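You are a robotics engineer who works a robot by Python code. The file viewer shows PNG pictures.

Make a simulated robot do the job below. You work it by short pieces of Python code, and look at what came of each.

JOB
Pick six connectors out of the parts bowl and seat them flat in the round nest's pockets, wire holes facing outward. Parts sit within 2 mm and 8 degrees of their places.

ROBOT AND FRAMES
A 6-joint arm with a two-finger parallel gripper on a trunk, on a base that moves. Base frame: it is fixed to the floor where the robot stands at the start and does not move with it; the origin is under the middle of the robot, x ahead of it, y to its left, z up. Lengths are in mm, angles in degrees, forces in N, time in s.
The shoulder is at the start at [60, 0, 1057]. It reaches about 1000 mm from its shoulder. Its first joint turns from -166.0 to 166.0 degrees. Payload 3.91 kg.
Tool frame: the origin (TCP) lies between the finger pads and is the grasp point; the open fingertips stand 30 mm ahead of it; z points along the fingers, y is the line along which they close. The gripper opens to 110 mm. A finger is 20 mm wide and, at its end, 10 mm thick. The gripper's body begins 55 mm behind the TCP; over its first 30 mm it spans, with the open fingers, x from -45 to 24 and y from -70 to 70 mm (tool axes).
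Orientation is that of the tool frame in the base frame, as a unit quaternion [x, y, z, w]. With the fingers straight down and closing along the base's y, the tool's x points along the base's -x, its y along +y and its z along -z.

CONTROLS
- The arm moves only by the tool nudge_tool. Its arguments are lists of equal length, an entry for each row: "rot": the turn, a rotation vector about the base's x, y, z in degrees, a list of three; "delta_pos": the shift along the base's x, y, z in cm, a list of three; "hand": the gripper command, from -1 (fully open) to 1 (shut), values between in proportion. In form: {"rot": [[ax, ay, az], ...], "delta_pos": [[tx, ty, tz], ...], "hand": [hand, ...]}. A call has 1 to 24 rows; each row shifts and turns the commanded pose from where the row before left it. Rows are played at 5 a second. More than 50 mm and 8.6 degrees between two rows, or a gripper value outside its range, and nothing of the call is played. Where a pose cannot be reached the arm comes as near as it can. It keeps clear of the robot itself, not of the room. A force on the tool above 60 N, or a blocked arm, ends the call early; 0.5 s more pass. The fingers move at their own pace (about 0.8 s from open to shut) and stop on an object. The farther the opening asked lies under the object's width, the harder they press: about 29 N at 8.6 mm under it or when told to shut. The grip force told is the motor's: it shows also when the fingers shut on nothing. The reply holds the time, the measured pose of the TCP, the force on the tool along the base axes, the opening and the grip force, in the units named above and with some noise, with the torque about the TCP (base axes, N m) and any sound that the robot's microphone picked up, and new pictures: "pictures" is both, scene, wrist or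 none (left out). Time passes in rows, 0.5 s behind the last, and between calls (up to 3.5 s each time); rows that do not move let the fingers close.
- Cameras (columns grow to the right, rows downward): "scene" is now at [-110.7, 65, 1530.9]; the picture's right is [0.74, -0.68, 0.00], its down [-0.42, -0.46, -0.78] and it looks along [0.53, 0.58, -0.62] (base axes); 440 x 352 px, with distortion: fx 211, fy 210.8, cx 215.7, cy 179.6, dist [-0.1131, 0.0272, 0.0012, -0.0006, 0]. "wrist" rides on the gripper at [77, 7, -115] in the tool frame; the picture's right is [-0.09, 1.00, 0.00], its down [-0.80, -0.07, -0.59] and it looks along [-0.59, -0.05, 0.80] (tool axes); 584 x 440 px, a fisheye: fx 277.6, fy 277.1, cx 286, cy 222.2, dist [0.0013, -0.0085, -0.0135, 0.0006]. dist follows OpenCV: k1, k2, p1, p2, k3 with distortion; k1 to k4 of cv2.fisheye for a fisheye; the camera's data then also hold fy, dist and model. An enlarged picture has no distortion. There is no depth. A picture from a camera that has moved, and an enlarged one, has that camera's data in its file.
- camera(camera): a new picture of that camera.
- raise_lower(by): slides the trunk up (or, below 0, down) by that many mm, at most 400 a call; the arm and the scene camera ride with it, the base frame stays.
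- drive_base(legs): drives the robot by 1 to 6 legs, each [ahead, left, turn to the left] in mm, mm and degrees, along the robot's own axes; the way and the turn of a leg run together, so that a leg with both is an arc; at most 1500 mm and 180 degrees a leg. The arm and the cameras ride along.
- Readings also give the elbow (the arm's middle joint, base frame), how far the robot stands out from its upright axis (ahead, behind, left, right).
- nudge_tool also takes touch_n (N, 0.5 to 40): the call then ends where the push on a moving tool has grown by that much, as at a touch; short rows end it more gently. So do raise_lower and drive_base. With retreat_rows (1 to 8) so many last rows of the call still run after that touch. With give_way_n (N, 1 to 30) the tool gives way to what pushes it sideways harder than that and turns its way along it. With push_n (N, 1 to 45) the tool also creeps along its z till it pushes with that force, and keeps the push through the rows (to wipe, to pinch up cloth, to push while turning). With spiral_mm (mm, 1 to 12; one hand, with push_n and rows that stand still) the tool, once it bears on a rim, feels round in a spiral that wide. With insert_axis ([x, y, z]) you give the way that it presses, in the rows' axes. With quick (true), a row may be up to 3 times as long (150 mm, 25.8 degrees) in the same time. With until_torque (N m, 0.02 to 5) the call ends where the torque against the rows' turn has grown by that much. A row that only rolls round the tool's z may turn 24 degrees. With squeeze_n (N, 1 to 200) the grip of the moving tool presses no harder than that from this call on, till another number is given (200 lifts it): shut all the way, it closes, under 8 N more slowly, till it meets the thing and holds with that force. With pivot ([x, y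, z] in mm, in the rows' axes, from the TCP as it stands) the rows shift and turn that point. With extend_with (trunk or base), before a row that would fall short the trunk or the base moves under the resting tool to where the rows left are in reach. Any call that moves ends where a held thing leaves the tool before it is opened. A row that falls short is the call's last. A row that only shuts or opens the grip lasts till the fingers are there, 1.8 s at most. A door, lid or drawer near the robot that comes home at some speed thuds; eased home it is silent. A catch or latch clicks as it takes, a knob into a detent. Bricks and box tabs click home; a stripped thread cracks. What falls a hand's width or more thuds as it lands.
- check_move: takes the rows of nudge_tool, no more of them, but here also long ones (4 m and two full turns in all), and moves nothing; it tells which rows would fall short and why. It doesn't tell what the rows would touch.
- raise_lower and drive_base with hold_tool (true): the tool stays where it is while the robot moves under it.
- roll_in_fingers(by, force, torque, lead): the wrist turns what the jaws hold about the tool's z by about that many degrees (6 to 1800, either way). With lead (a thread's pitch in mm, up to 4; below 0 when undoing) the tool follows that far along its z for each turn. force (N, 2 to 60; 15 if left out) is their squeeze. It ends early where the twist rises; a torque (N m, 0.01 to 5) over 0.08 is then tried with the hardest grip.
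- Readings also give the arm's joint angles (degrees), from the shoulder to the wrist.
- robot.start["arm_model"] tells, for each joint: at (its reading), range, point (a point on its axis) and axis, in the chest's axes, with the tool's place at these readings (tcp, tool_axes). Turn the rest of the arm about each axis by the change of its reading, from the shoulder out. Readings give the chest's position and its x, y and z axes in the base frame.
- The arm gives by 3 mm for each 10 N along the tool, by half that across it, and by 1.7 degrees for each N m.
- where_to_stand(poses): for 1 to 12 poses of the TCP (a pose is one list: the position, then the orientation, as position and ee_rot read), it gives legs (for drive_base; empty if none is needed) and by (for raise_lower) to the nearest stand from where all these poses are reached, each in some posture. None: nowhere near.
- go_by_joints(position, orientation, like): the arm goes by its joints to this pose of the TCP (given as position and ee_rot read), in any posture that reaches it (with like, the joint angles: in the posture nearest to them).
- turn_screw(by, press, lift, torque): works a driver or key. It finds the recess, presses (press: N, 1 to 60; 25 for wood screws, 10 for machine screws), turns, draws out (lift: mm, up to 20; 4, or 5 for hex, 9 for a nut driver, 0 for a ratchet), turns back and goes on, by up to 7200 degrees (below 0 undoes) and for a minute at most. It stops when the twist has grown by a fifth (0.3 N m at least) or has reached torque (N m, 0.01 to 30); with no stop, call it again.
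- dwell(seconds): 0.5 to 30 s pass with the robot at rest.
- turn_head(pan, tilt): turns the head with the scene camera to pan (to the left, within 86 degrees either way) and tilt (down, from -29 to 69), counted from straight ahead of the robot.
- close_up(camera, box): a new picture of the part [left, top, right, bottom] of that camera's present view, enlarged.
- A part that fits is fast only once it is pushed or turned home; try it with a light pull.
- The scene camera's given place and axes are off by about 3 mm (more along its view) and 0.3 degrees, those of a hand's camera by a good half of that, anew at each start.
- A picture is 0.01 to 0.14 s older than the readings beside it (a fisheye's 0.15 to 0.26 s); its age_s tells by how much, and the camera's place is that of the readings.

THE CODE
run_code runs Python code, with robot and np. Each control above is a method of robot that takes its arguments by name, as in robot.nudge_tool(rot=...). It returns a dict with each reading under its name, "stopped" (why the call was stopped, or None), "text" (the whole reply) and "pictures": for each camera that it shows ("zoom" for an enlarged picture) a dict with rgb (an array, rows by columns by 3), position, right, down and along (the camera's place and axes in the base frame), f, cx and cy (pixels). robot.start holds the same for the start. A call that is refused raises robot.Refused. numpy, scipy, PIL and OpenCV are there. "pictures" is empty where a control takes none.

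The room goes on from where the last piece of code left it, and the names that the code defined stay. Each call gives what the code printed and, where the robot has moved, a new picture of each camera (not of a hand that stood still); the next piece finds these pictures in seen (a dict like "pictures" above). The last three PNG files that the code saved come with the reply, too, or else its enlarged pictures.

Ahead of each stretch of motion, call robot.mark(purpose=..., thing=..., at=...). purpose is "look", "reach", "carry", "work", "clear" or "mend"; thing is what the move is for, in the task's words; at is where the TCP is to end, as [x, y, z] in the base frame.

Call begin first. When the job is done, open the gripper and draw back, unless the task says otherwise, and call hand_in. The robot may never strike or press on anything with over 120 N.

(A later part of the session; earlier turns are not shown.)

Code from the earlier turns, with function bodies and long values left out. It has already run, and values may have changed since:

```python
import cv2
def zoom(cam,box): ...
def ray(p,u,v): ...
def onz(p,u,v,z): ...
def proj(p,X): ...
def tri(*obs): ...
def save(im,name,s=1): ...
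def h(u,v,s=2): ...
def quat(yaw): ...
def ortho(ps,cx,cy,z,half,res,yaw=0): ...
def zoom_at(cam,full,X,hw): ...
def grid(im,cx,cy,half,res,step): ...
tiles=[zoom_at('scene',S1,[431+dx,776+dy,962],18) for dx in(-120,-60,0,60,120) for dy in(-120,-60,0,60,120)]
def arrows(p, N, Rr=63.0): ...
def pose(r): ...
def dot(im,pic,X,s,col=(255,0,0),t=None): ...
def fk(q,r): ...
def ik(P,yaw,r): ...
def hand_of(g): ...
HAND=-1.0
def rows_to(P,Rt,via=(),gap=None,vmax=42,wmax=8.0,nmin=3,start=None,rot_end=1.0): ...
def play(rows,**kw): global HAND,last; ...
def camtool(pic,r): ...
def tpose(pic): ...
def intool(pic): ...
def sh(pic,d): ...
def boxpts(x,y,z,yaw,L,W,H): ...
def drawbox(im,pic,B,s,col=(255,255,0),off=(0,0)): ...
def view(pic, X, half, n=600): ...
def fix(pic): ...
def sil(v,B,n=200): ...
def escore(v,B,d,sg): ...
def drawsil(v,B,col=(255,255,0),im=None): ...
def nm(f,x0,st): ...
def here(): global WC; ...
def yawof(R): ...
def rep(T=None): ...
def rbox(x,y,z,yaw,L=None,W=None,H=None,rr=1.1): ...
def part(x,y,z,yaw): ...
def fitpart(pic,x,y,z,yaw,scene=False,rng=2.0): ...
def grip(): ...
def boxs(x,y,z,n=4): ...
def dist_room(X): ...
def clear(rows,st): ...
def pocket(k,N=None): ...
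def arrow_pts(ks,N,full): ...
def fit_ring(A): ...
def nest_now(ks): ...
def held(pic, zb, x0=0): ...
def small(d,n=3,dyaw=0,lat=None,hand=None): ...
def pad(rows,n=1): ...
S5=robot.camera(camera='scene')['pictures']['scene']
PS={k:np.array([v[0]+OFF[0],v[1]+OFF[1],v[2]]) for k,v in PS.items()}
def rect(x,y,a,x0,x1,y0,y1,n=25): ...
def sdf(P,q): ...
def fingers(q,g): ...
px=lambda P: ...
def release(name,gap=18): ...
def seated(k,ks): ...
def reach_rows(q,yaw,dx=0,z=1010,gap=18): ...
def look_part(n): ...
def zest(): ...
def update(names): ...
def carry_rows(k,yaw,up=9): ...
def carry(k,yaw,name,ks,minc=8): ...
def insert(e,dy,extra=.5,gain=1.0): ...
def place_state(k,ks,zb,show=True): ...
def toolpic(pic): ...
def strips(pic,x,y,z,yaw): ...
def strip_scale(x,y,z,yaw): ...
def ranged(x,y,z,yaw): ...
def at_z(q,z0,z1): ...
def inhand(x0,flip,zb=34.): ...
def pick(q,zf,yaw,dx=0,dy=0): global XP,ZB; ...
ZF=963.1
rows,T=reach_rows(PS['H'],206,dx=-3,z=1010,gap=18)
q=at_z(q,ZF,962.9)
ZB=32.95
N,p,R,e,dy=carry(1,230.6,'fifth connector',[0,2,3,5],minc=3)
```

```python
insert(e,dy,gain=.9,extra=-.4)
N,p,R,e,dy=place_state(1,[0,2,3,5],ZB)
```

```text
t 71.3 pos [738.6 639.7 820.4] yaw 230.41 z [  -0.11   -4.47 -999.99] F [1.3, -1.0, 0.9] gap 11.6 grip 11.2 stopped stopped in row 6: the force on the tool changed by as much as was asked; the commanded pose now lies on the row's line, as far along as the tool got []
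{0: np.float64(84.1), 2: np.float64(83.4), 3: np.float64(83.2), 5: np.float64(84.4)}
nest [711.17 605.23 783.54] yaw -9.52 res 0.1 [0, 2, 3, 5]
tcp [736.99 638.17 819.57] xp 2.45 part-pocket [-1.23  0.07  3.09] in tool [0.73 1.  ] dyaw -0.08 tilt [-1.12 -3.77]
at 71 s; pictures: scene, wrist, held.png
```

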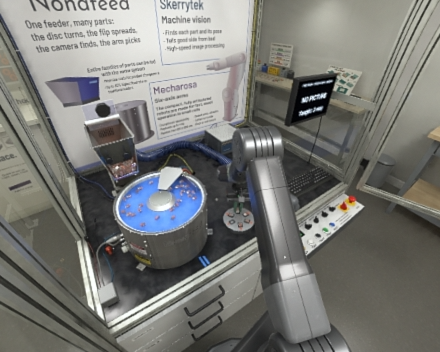

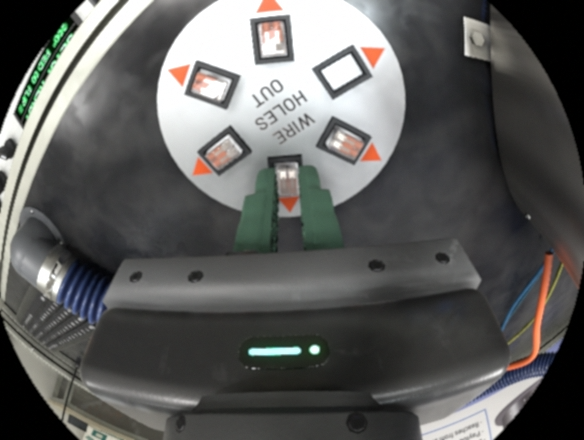

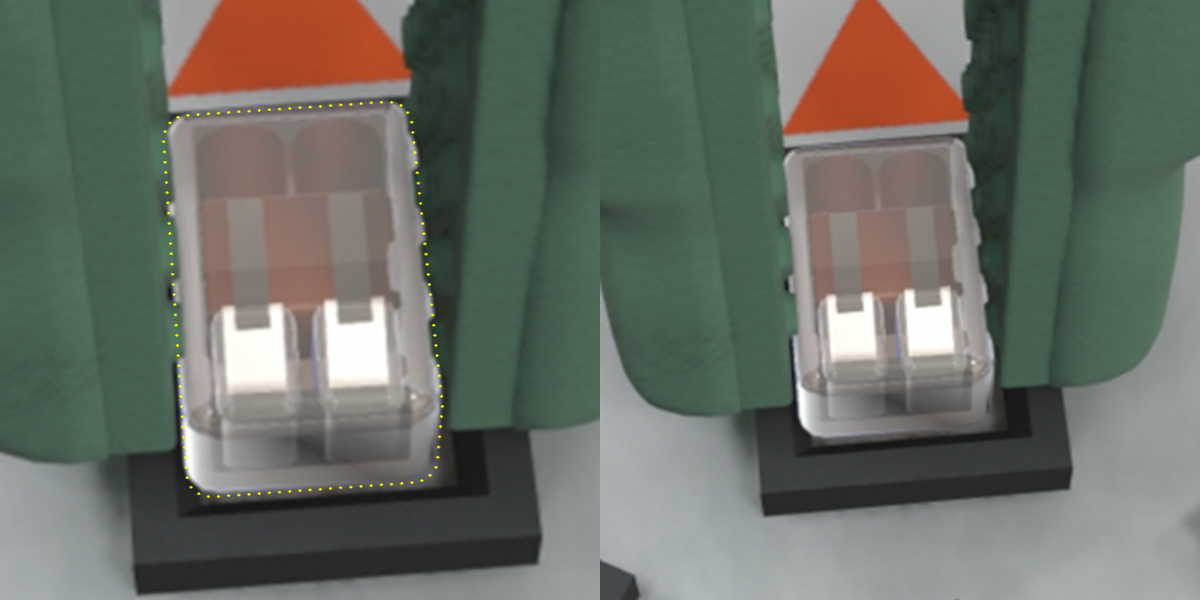

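```python
play(pad(small([-.9*e[0],-.9*e[1],-e[2]+.5],3,0,lat=[.8,.2,0])),touch_n=7)
N,p,R,e,dy=place_state(1,[0,2,3,5],ZB)
```

```text
t 72.3 pos [738.7 637.6 819.2] yaw 230.57 z [  -0.1    -4.47 -999.99] F [-0.3, 0.1, -0.2] gap 11.6 grip 11.2 stopped None []
{0: np.float64(83.9), 2: np.float64(83.0), 3: np.float64(82.5), 5: np.float64(84.1)}
nest [713.29 608.02 783.15] yaw -9.41 res 0.08 [0, 2, 3, 5]
tcp [740.32 641.06 817.18] xp 2.45 part-pocket [0.08 0.15 1.09] in tool [-0.16  0.03] dyaw -0.08 tilt [ 0.1  -3.01]
at 72 s; pictures: scene, wrist, held.png
```

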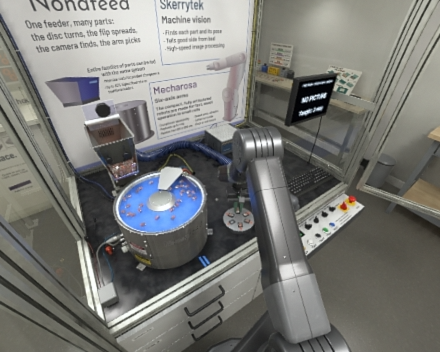

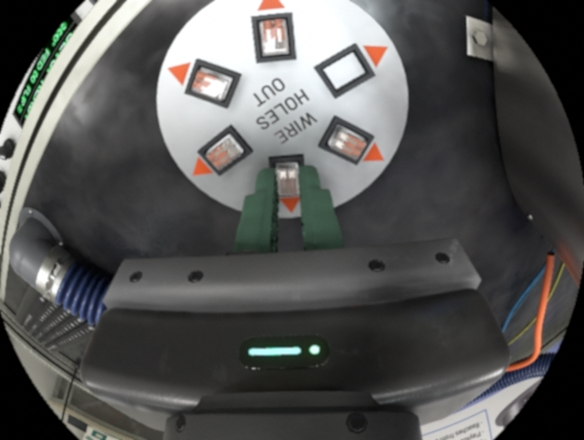

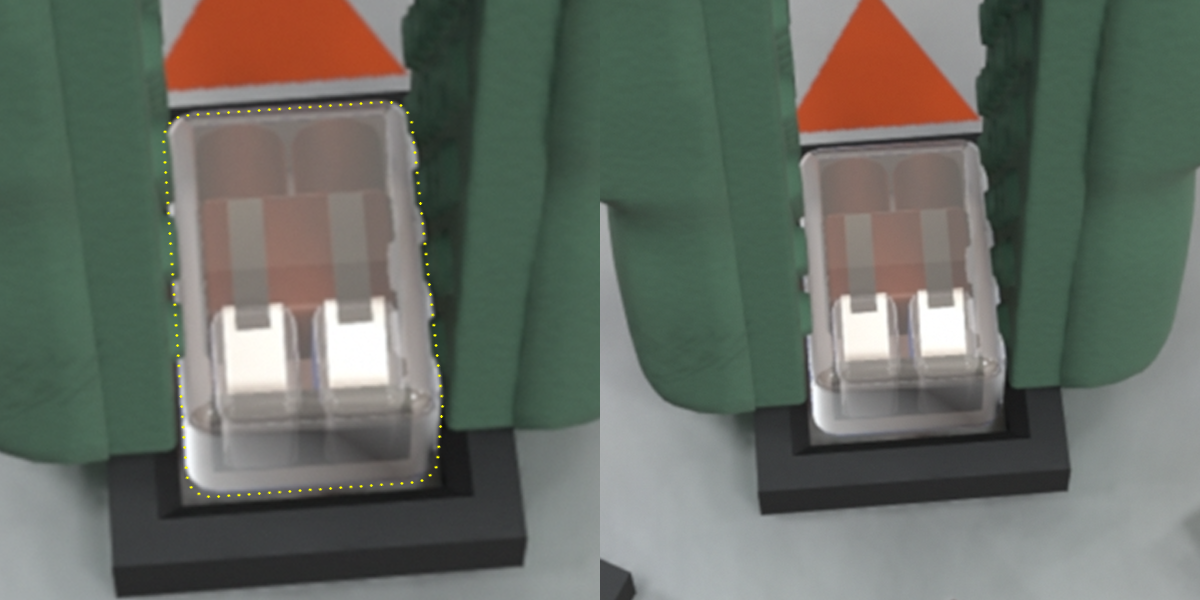

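```python
release('fifth connector',19);seated(1,[0,2,3,5])
N=nest_now([0,2,3,5]);print('seat height',ranged(*pocket(1,N),N[3]+60)-N[2])
rows,T=reach_rows(PS['C'],341.5,z=1010,gap=19)
```

```text
t 73.1 pos [738.8 637.7 819.3] yaw 230.57 z [  -1.91   -5.33 -999.98] F [0.3, 0.8, 1.1] gap 19.0 grip 0.1 stopped None []
{0: np.float64(83.9), 2: np.float64(83.2), 3: np.float64(82.7), 5: np.float64(83.9)}
nest [713.31 608.06 783.14] yaw -9.42 res 0.11 [0, 2, 3, 5]
{0: np.float64(84.0), 2: np.float64(82.9), 3: np.float64(82.7), 5: np.float64(83.9)}
nest [713.31 608.06 783.14] yaw -9.42 res 0.11 [0, 2, 3, 5]
strips 5.0082 +- 0.0012 [ 3.36  1.62 -1.65 -3.39] -> z 782.93
seat height -0.2063886142963156
20 rows 6.9 [[-0.    0.    3.88]
 [-0.01  0.   15.51]
 [-0.08  0.01 34.9 ]] {'fingers': 7, 'part': 20, 'body': 64, 'cam': 119, 'forearm': 60} every row is in reach
at 73 s; pictures: scene, wrist, seat.png
```

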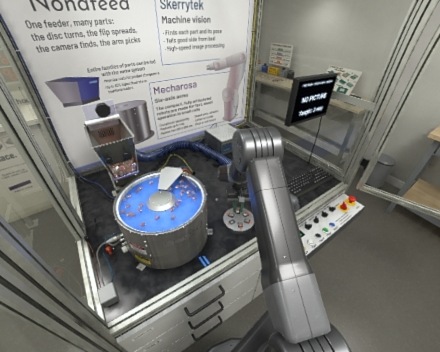

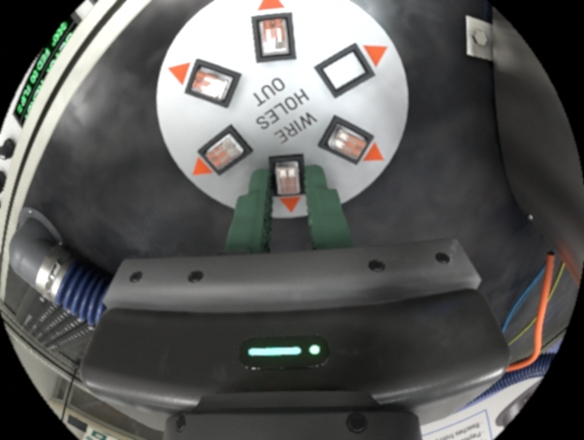

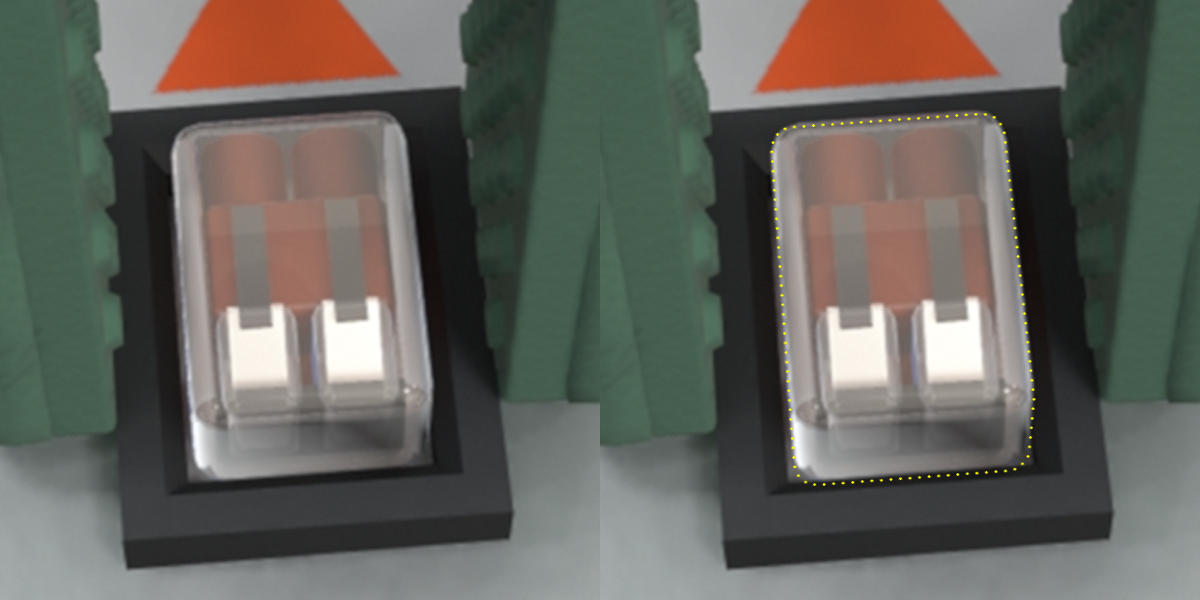

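```python
rows,T=reach_rows(PS['C']+[2.3,1.6,0],341.5,z=1009,gap=19)
robot.mark(purpose='reach',thing='sixth connector',at=[PS['C'][0],PS['C'][1],997.2])
play(rows);rep(T)
q,p,R=look_part('C');zf=ranged(q[0],q[1],ZF,q[2])
```

```text
20 rows 6.9 [[-0.    0.    3.87]
 [-0.01  0.   15.49]
 [-0.08  0.01 34.85]] {'fingers': 10, 'part': 23, 'body': 63, 'cam': 119, 'forearm': 60} every row is in reach
t 78.2 pos [ 320.2  708.8 1009.6] yaw 341.58 z [   -2.29    -1.65 -1000.  ] F [0.1, -0.9, -1.0] gap 19.0 grip 0.0 stopped None []
cam-derived [ 320.08  710.45 1010.45] yaw 341.66 z [-4.37 -3.11] ('err', array([-2.82, -1.55,  1.45]))
C [320.17 711.24 160.72] tcp [ 320.08  710.45 1010.45] yaw 341.66
strips 5.0405 +- 0.0020 [ 3.4   1.66 -1.64 -3.38] -> z 963.87
at 78 s; pictures: scene, wrist, look.png
```

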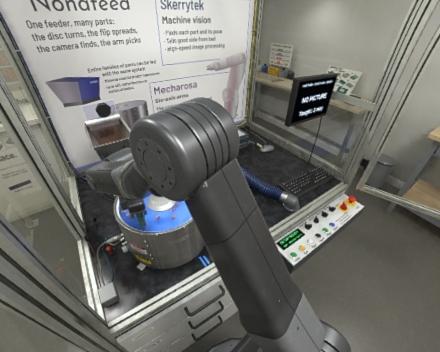

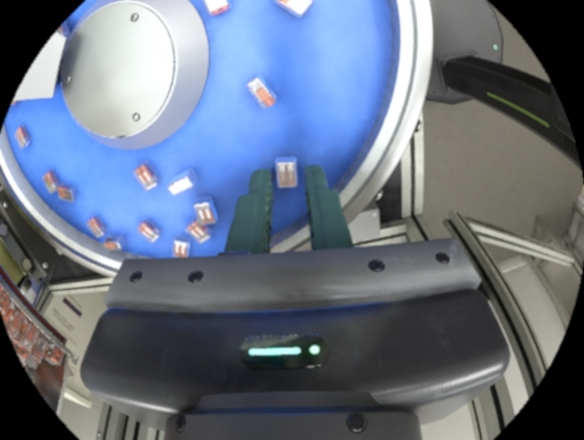

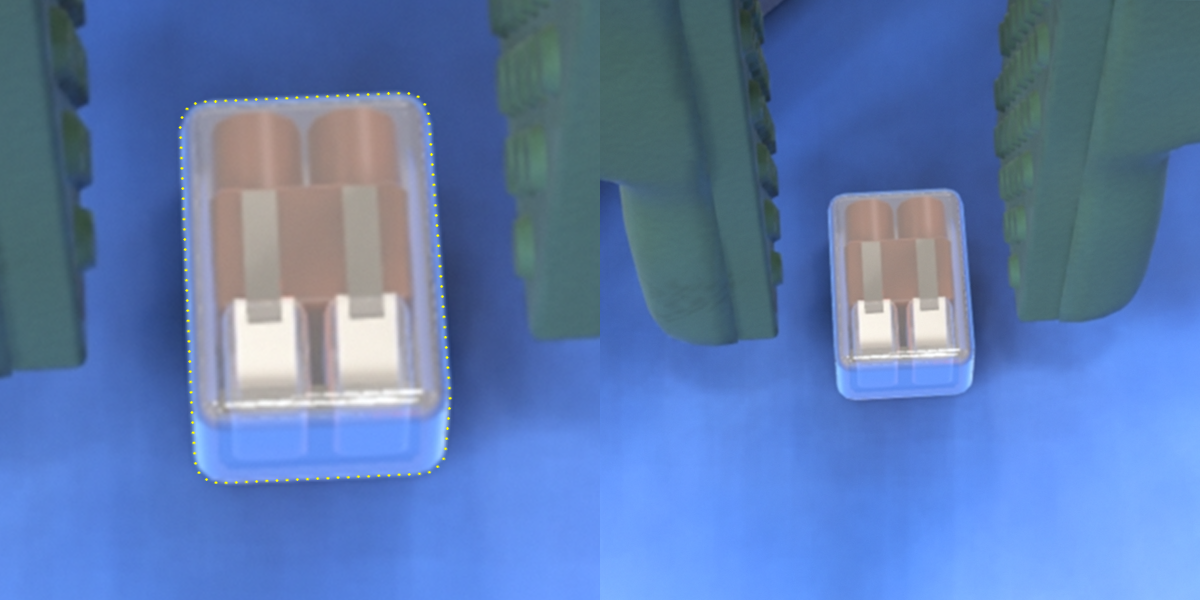

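```python
q=at_z(q,ZF,964.1)
g6=pick(q,964.1,q[2]+180,0)
rows,T,c_,t_=carry_rows(3,350.6)
print(clear(dict(delta_pos=[[0,0,-1]],rot=[[0,0,0]]),(T,quat(350.6))))
```

```text
d [  0.69   0.7  -12.25]
t 79.5 pos [321.9 709.9 996.7] yaw 340.66 z [  -0.67   -3.94 -999.99] F [0.0, 0.3, 0.0] gap 19.0 grip 0.0 stopped None []
t 80.7 pos [321.8 709.7 996.6] yaw 340.30 z [  -2.66   -3.6  -999.99] F [-0.3, -0.8, 0.4] gap 11.8 grip 11.3 stopped None []
z readings 997.1823845400278 996.7507181611986
zb 34.00 xp -0.40 strips 5.0102 [ 3.33  1.59 -1.69 -3.42] -> 34.15
zb 34.15 xp -0.50 strips 5.0156 [ 3.33  1.59 -1.69 -3.43] -> 34.15
19 rows {'fingers': 9, 'part': 21, 'body': 44, 'cam': 118, 'forearm': 18} every row is in reach
{'fingers': 94, 'part': 101, 'body': 44, 'cam': 165, 'forearm': 13}
at 81 s; pictures: scene, wrist, g.png
```

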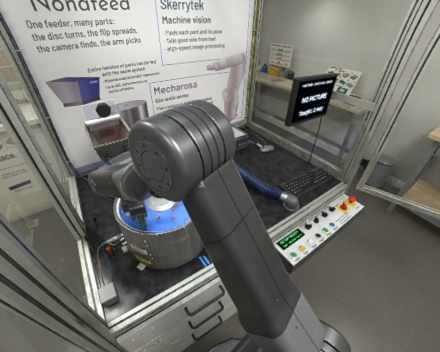

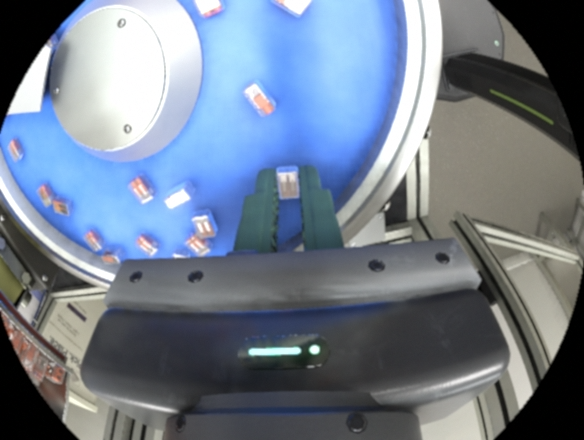

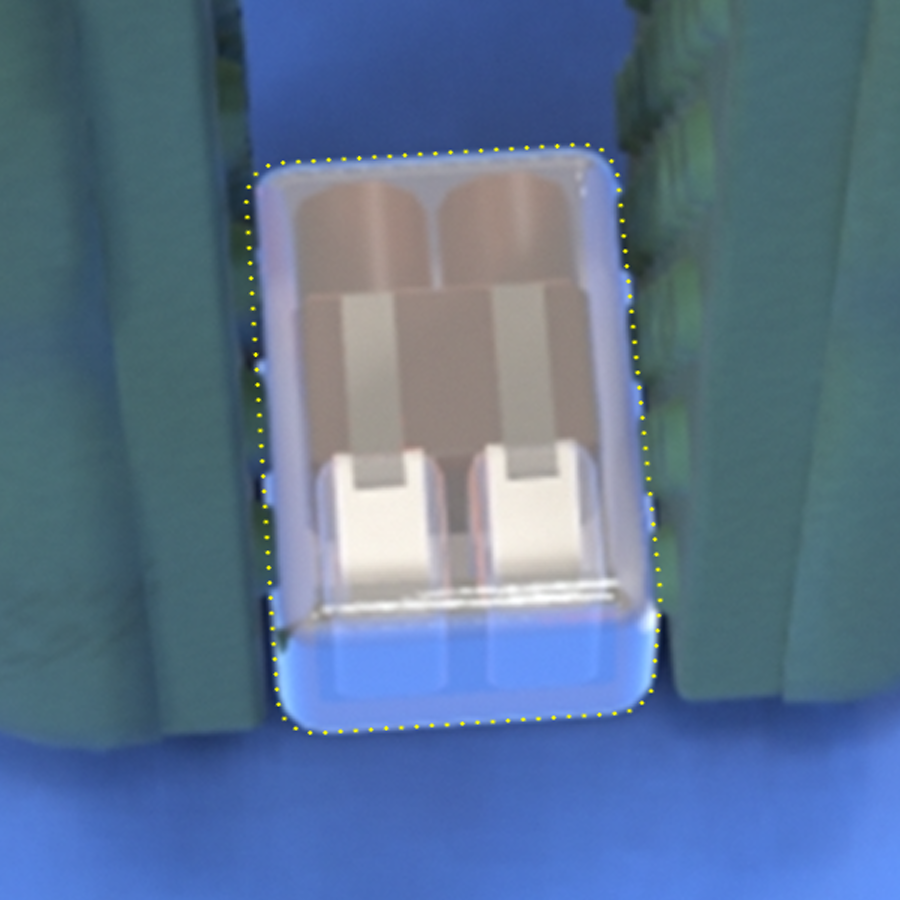

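```python
XP=-.42
N,p,R,e,dy=carry(3,350.6,'sixth connector',[1,2,4,5],minc=8)
save(zoom_at('scene',S5,[585,670,995],24),'rim.png',2)
```

```text
19 rows {'fingers': 9, 'part': 21, 'body': 44, 'cam': 118, 'forearm': 18} every row is in reach
t 85.4 pos [669.8 612.5 826.6] yaw 350.48 z [   -1.83     2.16 -1000.  ] F [0.2, 0.9, -0.1] gap 11.8 grip 11.3 stopped None []
{1: np.float64(85.8), 2: np.float64(84.8), 4: np.float64(85.4), 5: np.float64(85.6)}
nest [710.48 608.19 784.67] yaw -9.52 res 0.05 [1, 2, 4, 5]
tcp [670.8  614.29 827.44] xp -0.42 part-pocket [-0.72 -0.36  8.62] in tool [-0.65  0.47] dyaw -0.06 tilt [-2.    2.38]
at 85 s; pictures: scene, wrist, held.png, rim.png
```

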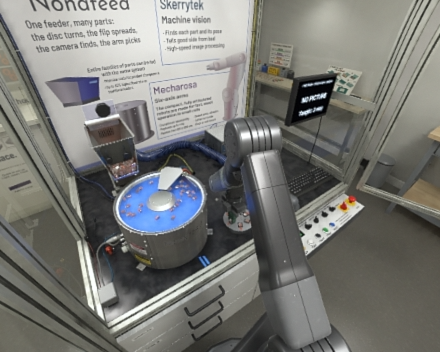

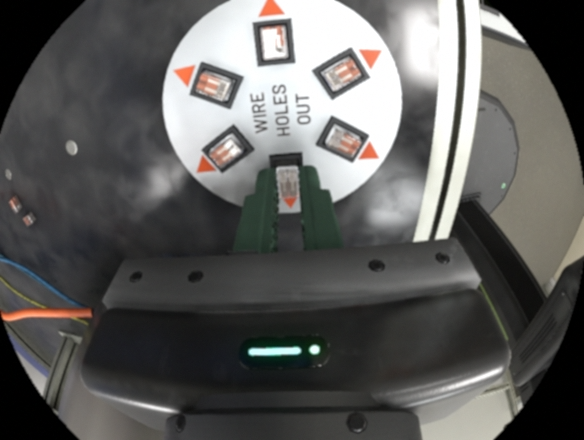

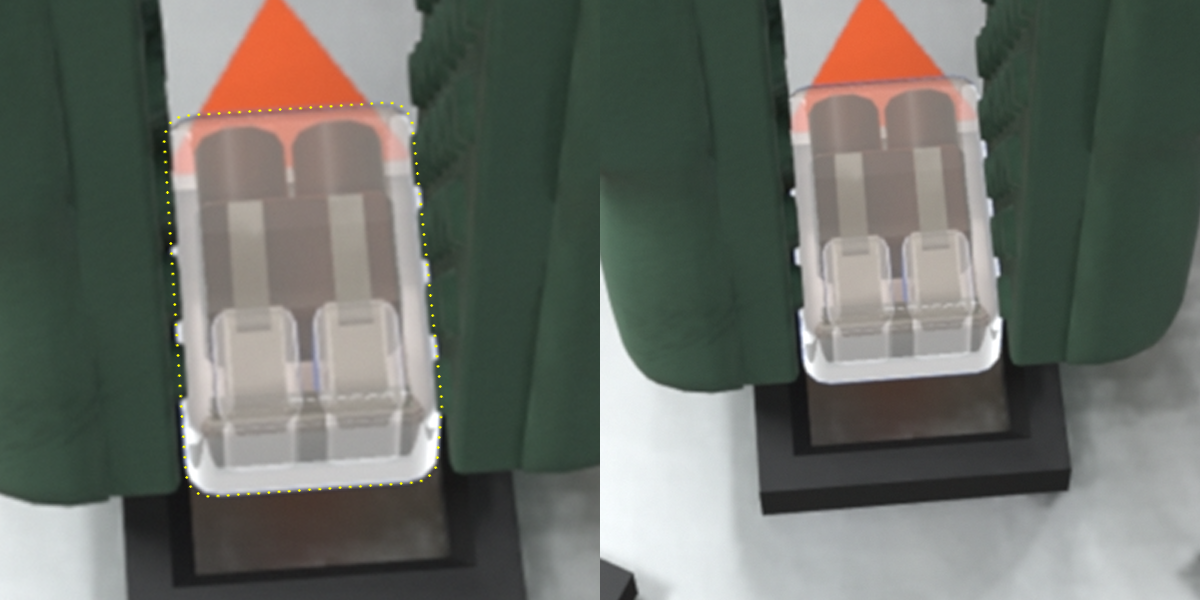

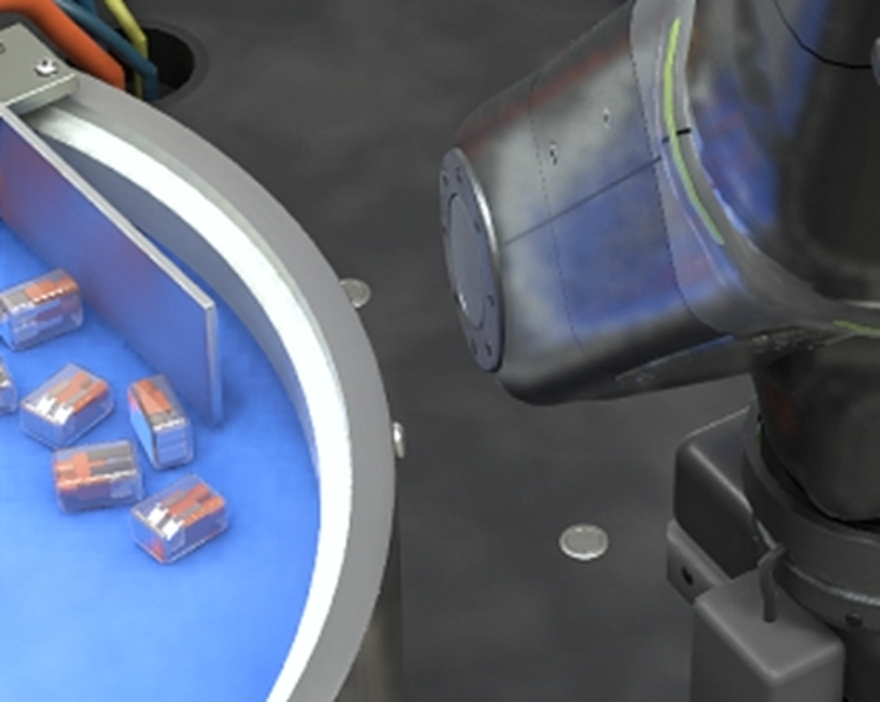

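```python
insert(e,dy,gain=.7,extra=.2)
N,p,R,e,dy=place_state(3,[1,2,4,5],ZB)
```

```text
t 86.9 pos [671.8 612.4 820. ] yaw 350.48 z [    0.17     1.99 -1000.  ] F [1.1, -0.6, 0.2] gap 11.8 grip 11.2 stopped stopped in row 5: the force on the tool changed by as much as was asked; the commanded pose now lies on the row's line, as far along as the tool got []
{1: np.float64(84.5), 2: np.float64(83.3), 4: np.float64(84.0), 5: np.float64(84.3)}
nest [711.68 607.72 783.34] yaw -9.44 res 0.05 [1, 2, 4, 5]
tcp [671.77 614.78 820.65] xp -0.42 part-pocket [-0.91  0.62  3.17] in tool [-1.   -0.46] dyaw -0.06 tilt [-1.13  1.48]
at 87 s; pictures: scene, wrist, held.png
```

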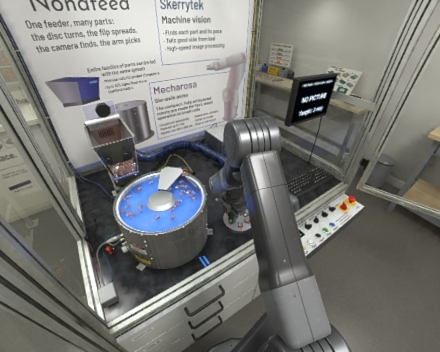

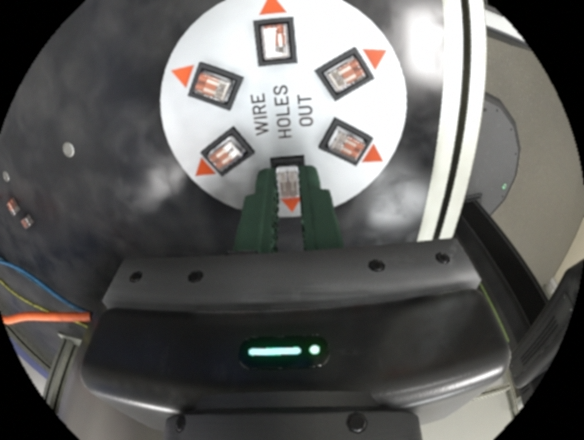

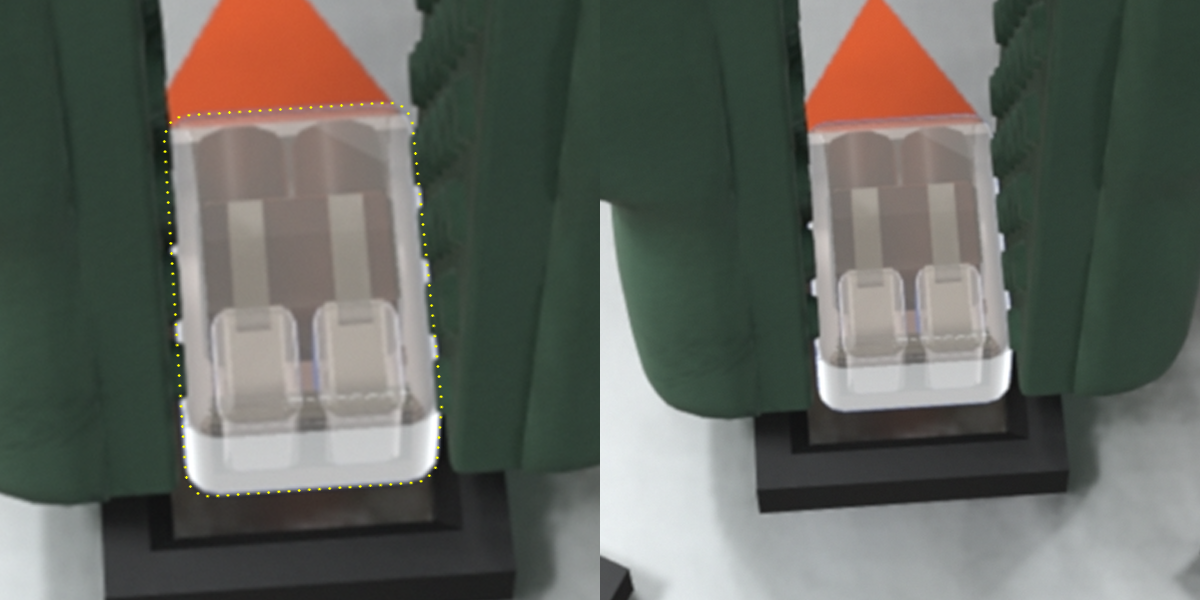

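```python
play(pad(small([-.9*e[0],-.9*e[1],-e[2]-.2],3,0,lat=[.8,.2,0])),touch_n=7)
N,p,R,e,dy=place_state(3,[1,2,4,5],ZB)
```

```text
t 87.9 pos [672.9 613.2 817.4] yaw 350.48 z [    0.17     1.99 -1000.  ] F [0.6, 0.1, 0.2] gap 11.8 grip 11.3 stopped None []
{1: np.float64(85.0), 2: np.float64(83.6), 4: np.float64(84.5), 5: np.float64(84.8)}
nest [711.31 606.61 783.73] yaw -9.43 res 0.05 [1, 2, 4, 5]
tcp [671.98 613.27 818.27] xp -0.42 part-pocket [-0.3   0.2   0.39] in tool [-0.33 -0.14] dyaw -0.05 tilt [-0.15  0.72]
at 88 s; pictures: scene, wrist, held.png
```

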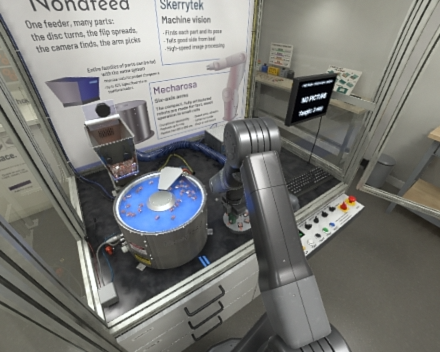

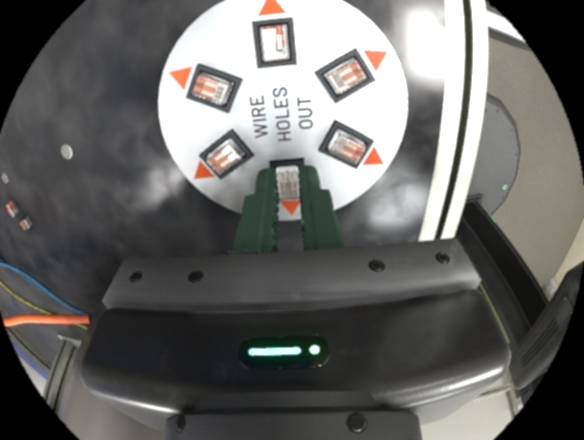

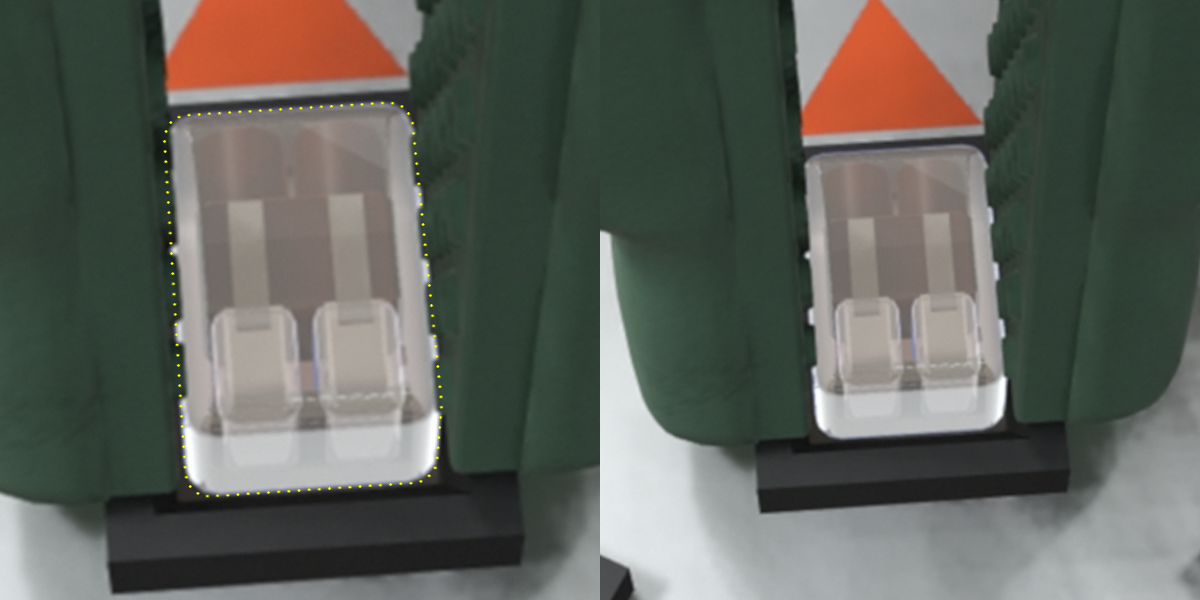

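```python
release('sixth connector',20)
N=nest_now([1,2,4,5]);ims=[]
for k in range(6):
    c=pocket(k,N);pic=fix(zoom_at('wrist',WC,c+[0,0,4],42));v=view(pic,c+[0,0,4],19)
    print(k,'height %.2f'%(ranged(*c,N[3]+60*k)-N[2]));im=drawsil(v,part(*c,N[3]+60*k));cv2.putText(im,str(k),(10,50),0,1.6,(255,0,0),2);ims.append(im)
save(np.vstack([np.hstack(ims[:3]),np.hstack(ims[3:])]),'all.png',.85)
```

```text
t 88.7 pos [672.6 613.3 817.6] yaw 351.17 z [   0.31    3.99 -999.99] F [-1.0, -0.1, -0.3] gap 19.8 grip 0.0 stopped None []
{1: np.float64(84.6), 2: np.float64(83.3), 4: np.float64(84.1), 5: np.float64(84.4)}
nest [711.99 606.58 783.42] yaw -9.40 res 0.05 [1, 2, 4, 5]
strips 5.0187 +- 0.0024 [ 3.45  1.64 -1.6  -3.34] -> z 783.51
0 height 0.09
strips 5.0126 +- 0.0023 [ 3.45  1.72 -1.56 -3.29] -> z 783.34
1 height -0.08
strips 5.0102 +- 0.0032 [ 3.41  1.68 -1.6  -3.33] -> z 783.27
2 height -0.15
strips 5.0098 +- 0.0024 [ 3.35  1.63 -1.66 -3.38] -> z 783.26
3 height -0.16
strips 5.0112 +- 0.0015 [ 2.92  1.2  -2.09 -3.82] -> z 783.30
4 height -0.12
strips 5.0155 +- 0.0025 [ 3.47  1.75 -1.54 -3.27] -> z 783.42
5 height 0.00
at 89 s; pictures: scene, wrist, all.png
```

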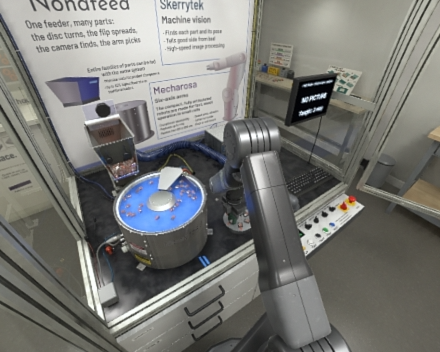

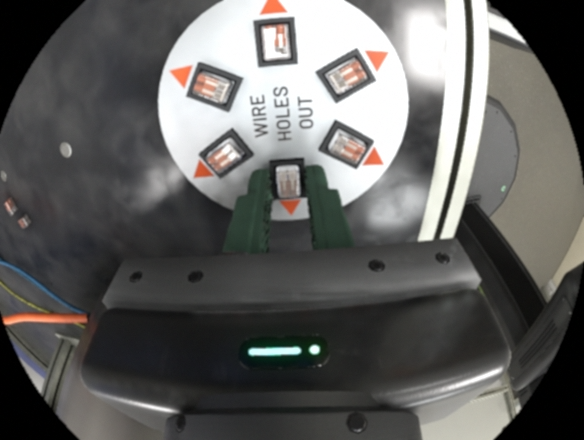

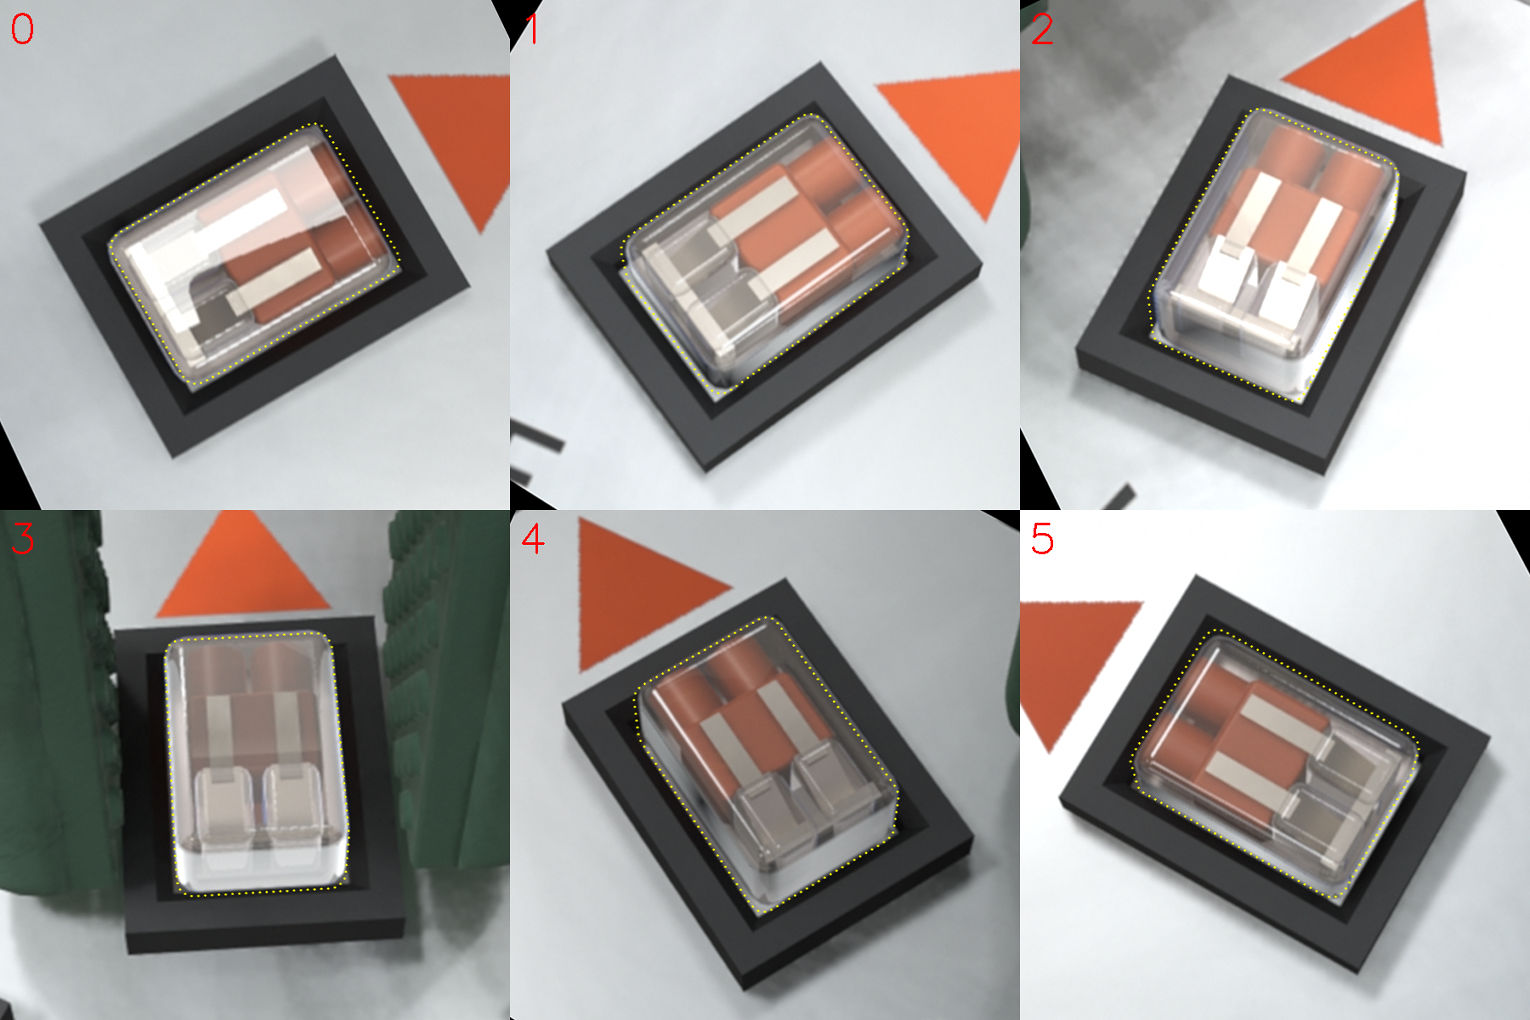

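```python
st=here();p=st[0];T=[690,560,1080]
rows,Q=rows_to(T,st[1],via=[[p[0],p[1],900],[p[0],p[1],990]],start=st,vmax=44)
n=len(rows['hand']);rows['hand']=[HAND]*3+[-1.0]*(n-3);rows=pad(rows)
print(Q[1:4]-p,clear(rows,st),robot.check_move(**rows)['text'])
robot.mark(purpose='clear',thing='the filled nest',at=T)
play(rows);here()
save(zoom_at('scene',S5,[711,607,784],19),'end_nest.png',2.5)
tiles2=[zoom_at('scene',S5,[431+dx,776+dy,962],22) for dx in(-110,-40,40,110) for dy in(-110,-40,40,110)]
save(np.hstack([ortho(tiles,431,776,965,185,.5),ortho(tiles2,431,776,965,185,.5)]),'end_bowl.png')
```

```text
[[ 0.   -0.    8.  ]
 [ 0.04 -0.11 32.02]
 [ 0.4  -1.19 71.3 ]] {'fingers': 94, 'part': 101, 'body': 45, 'cam': 165, 'forearm': 16} every row is in reach
t 91.2 pos [ 689.9  561.5 1081.4] yaw 351.05 z [  -1.53    6.14 -999.98] F [-0.3, 0.0, -0.2] gap 110.0 grip 0.1 stopped None []
at 91 s; pictures: scene, wrist, end_nest.png, end_bowl.png
```

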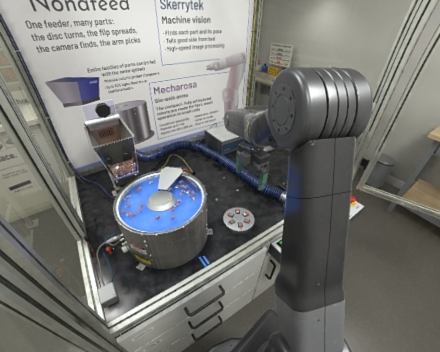

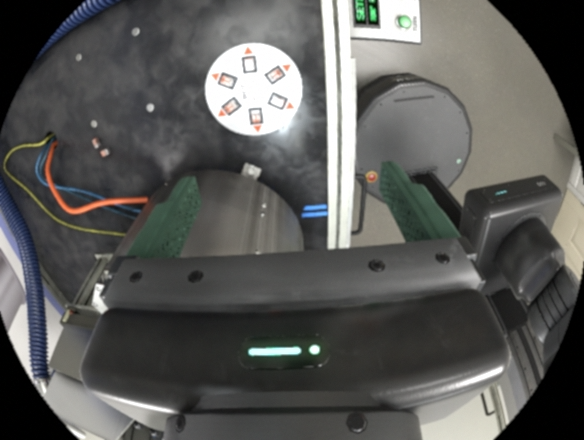

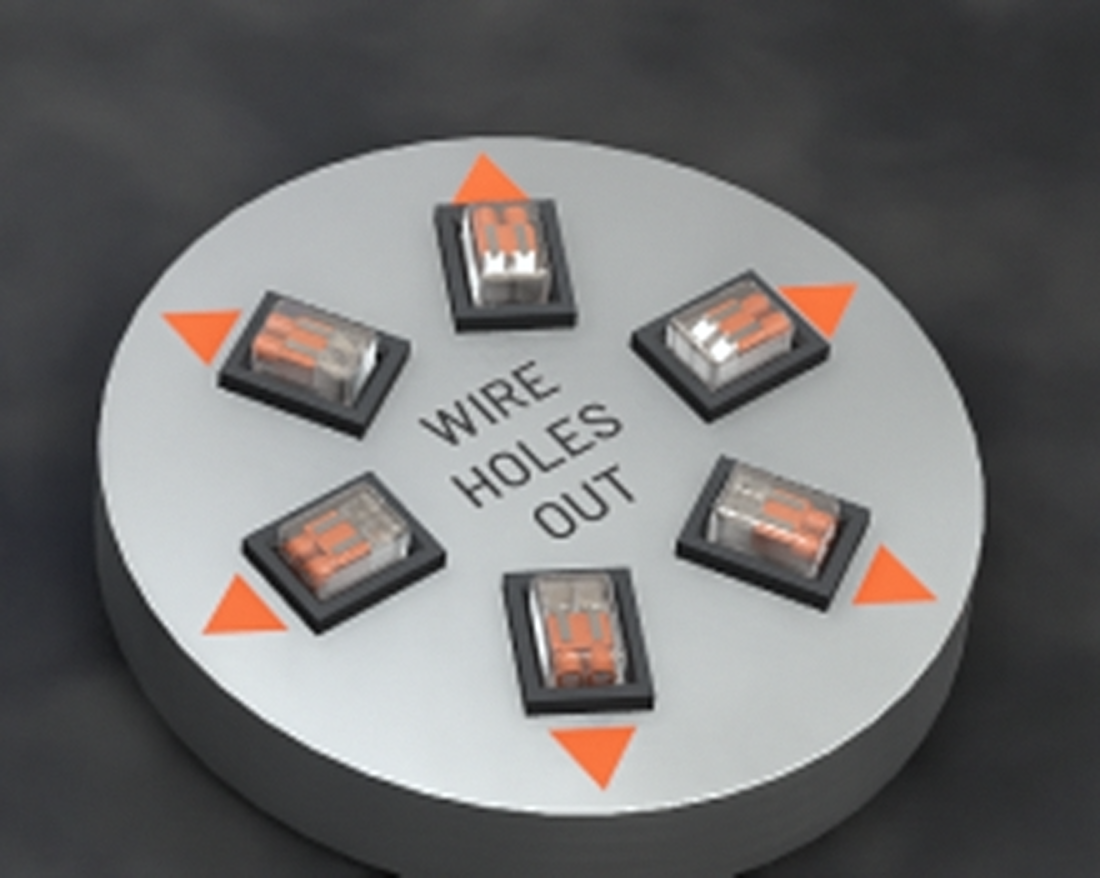

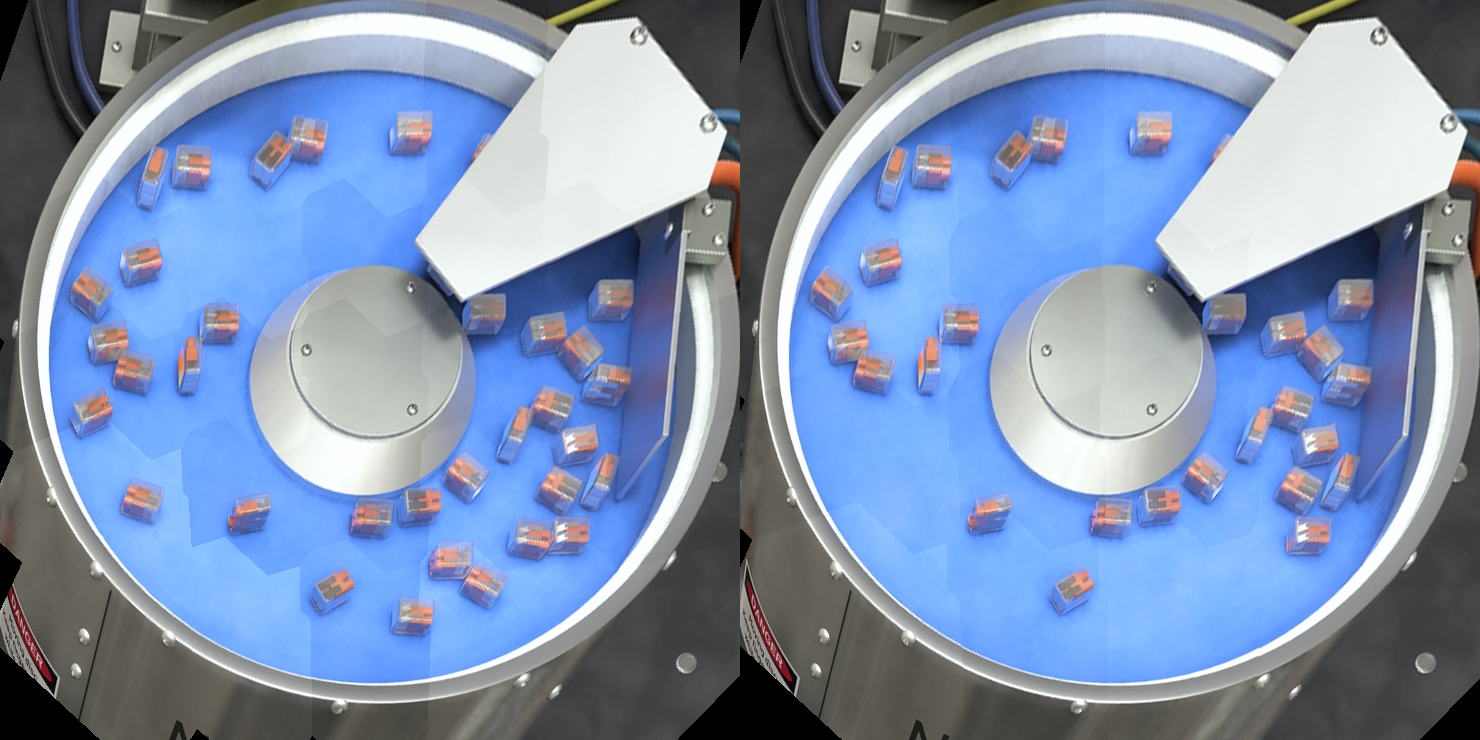

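Request:
hand_in()

```text
Handed in.
```

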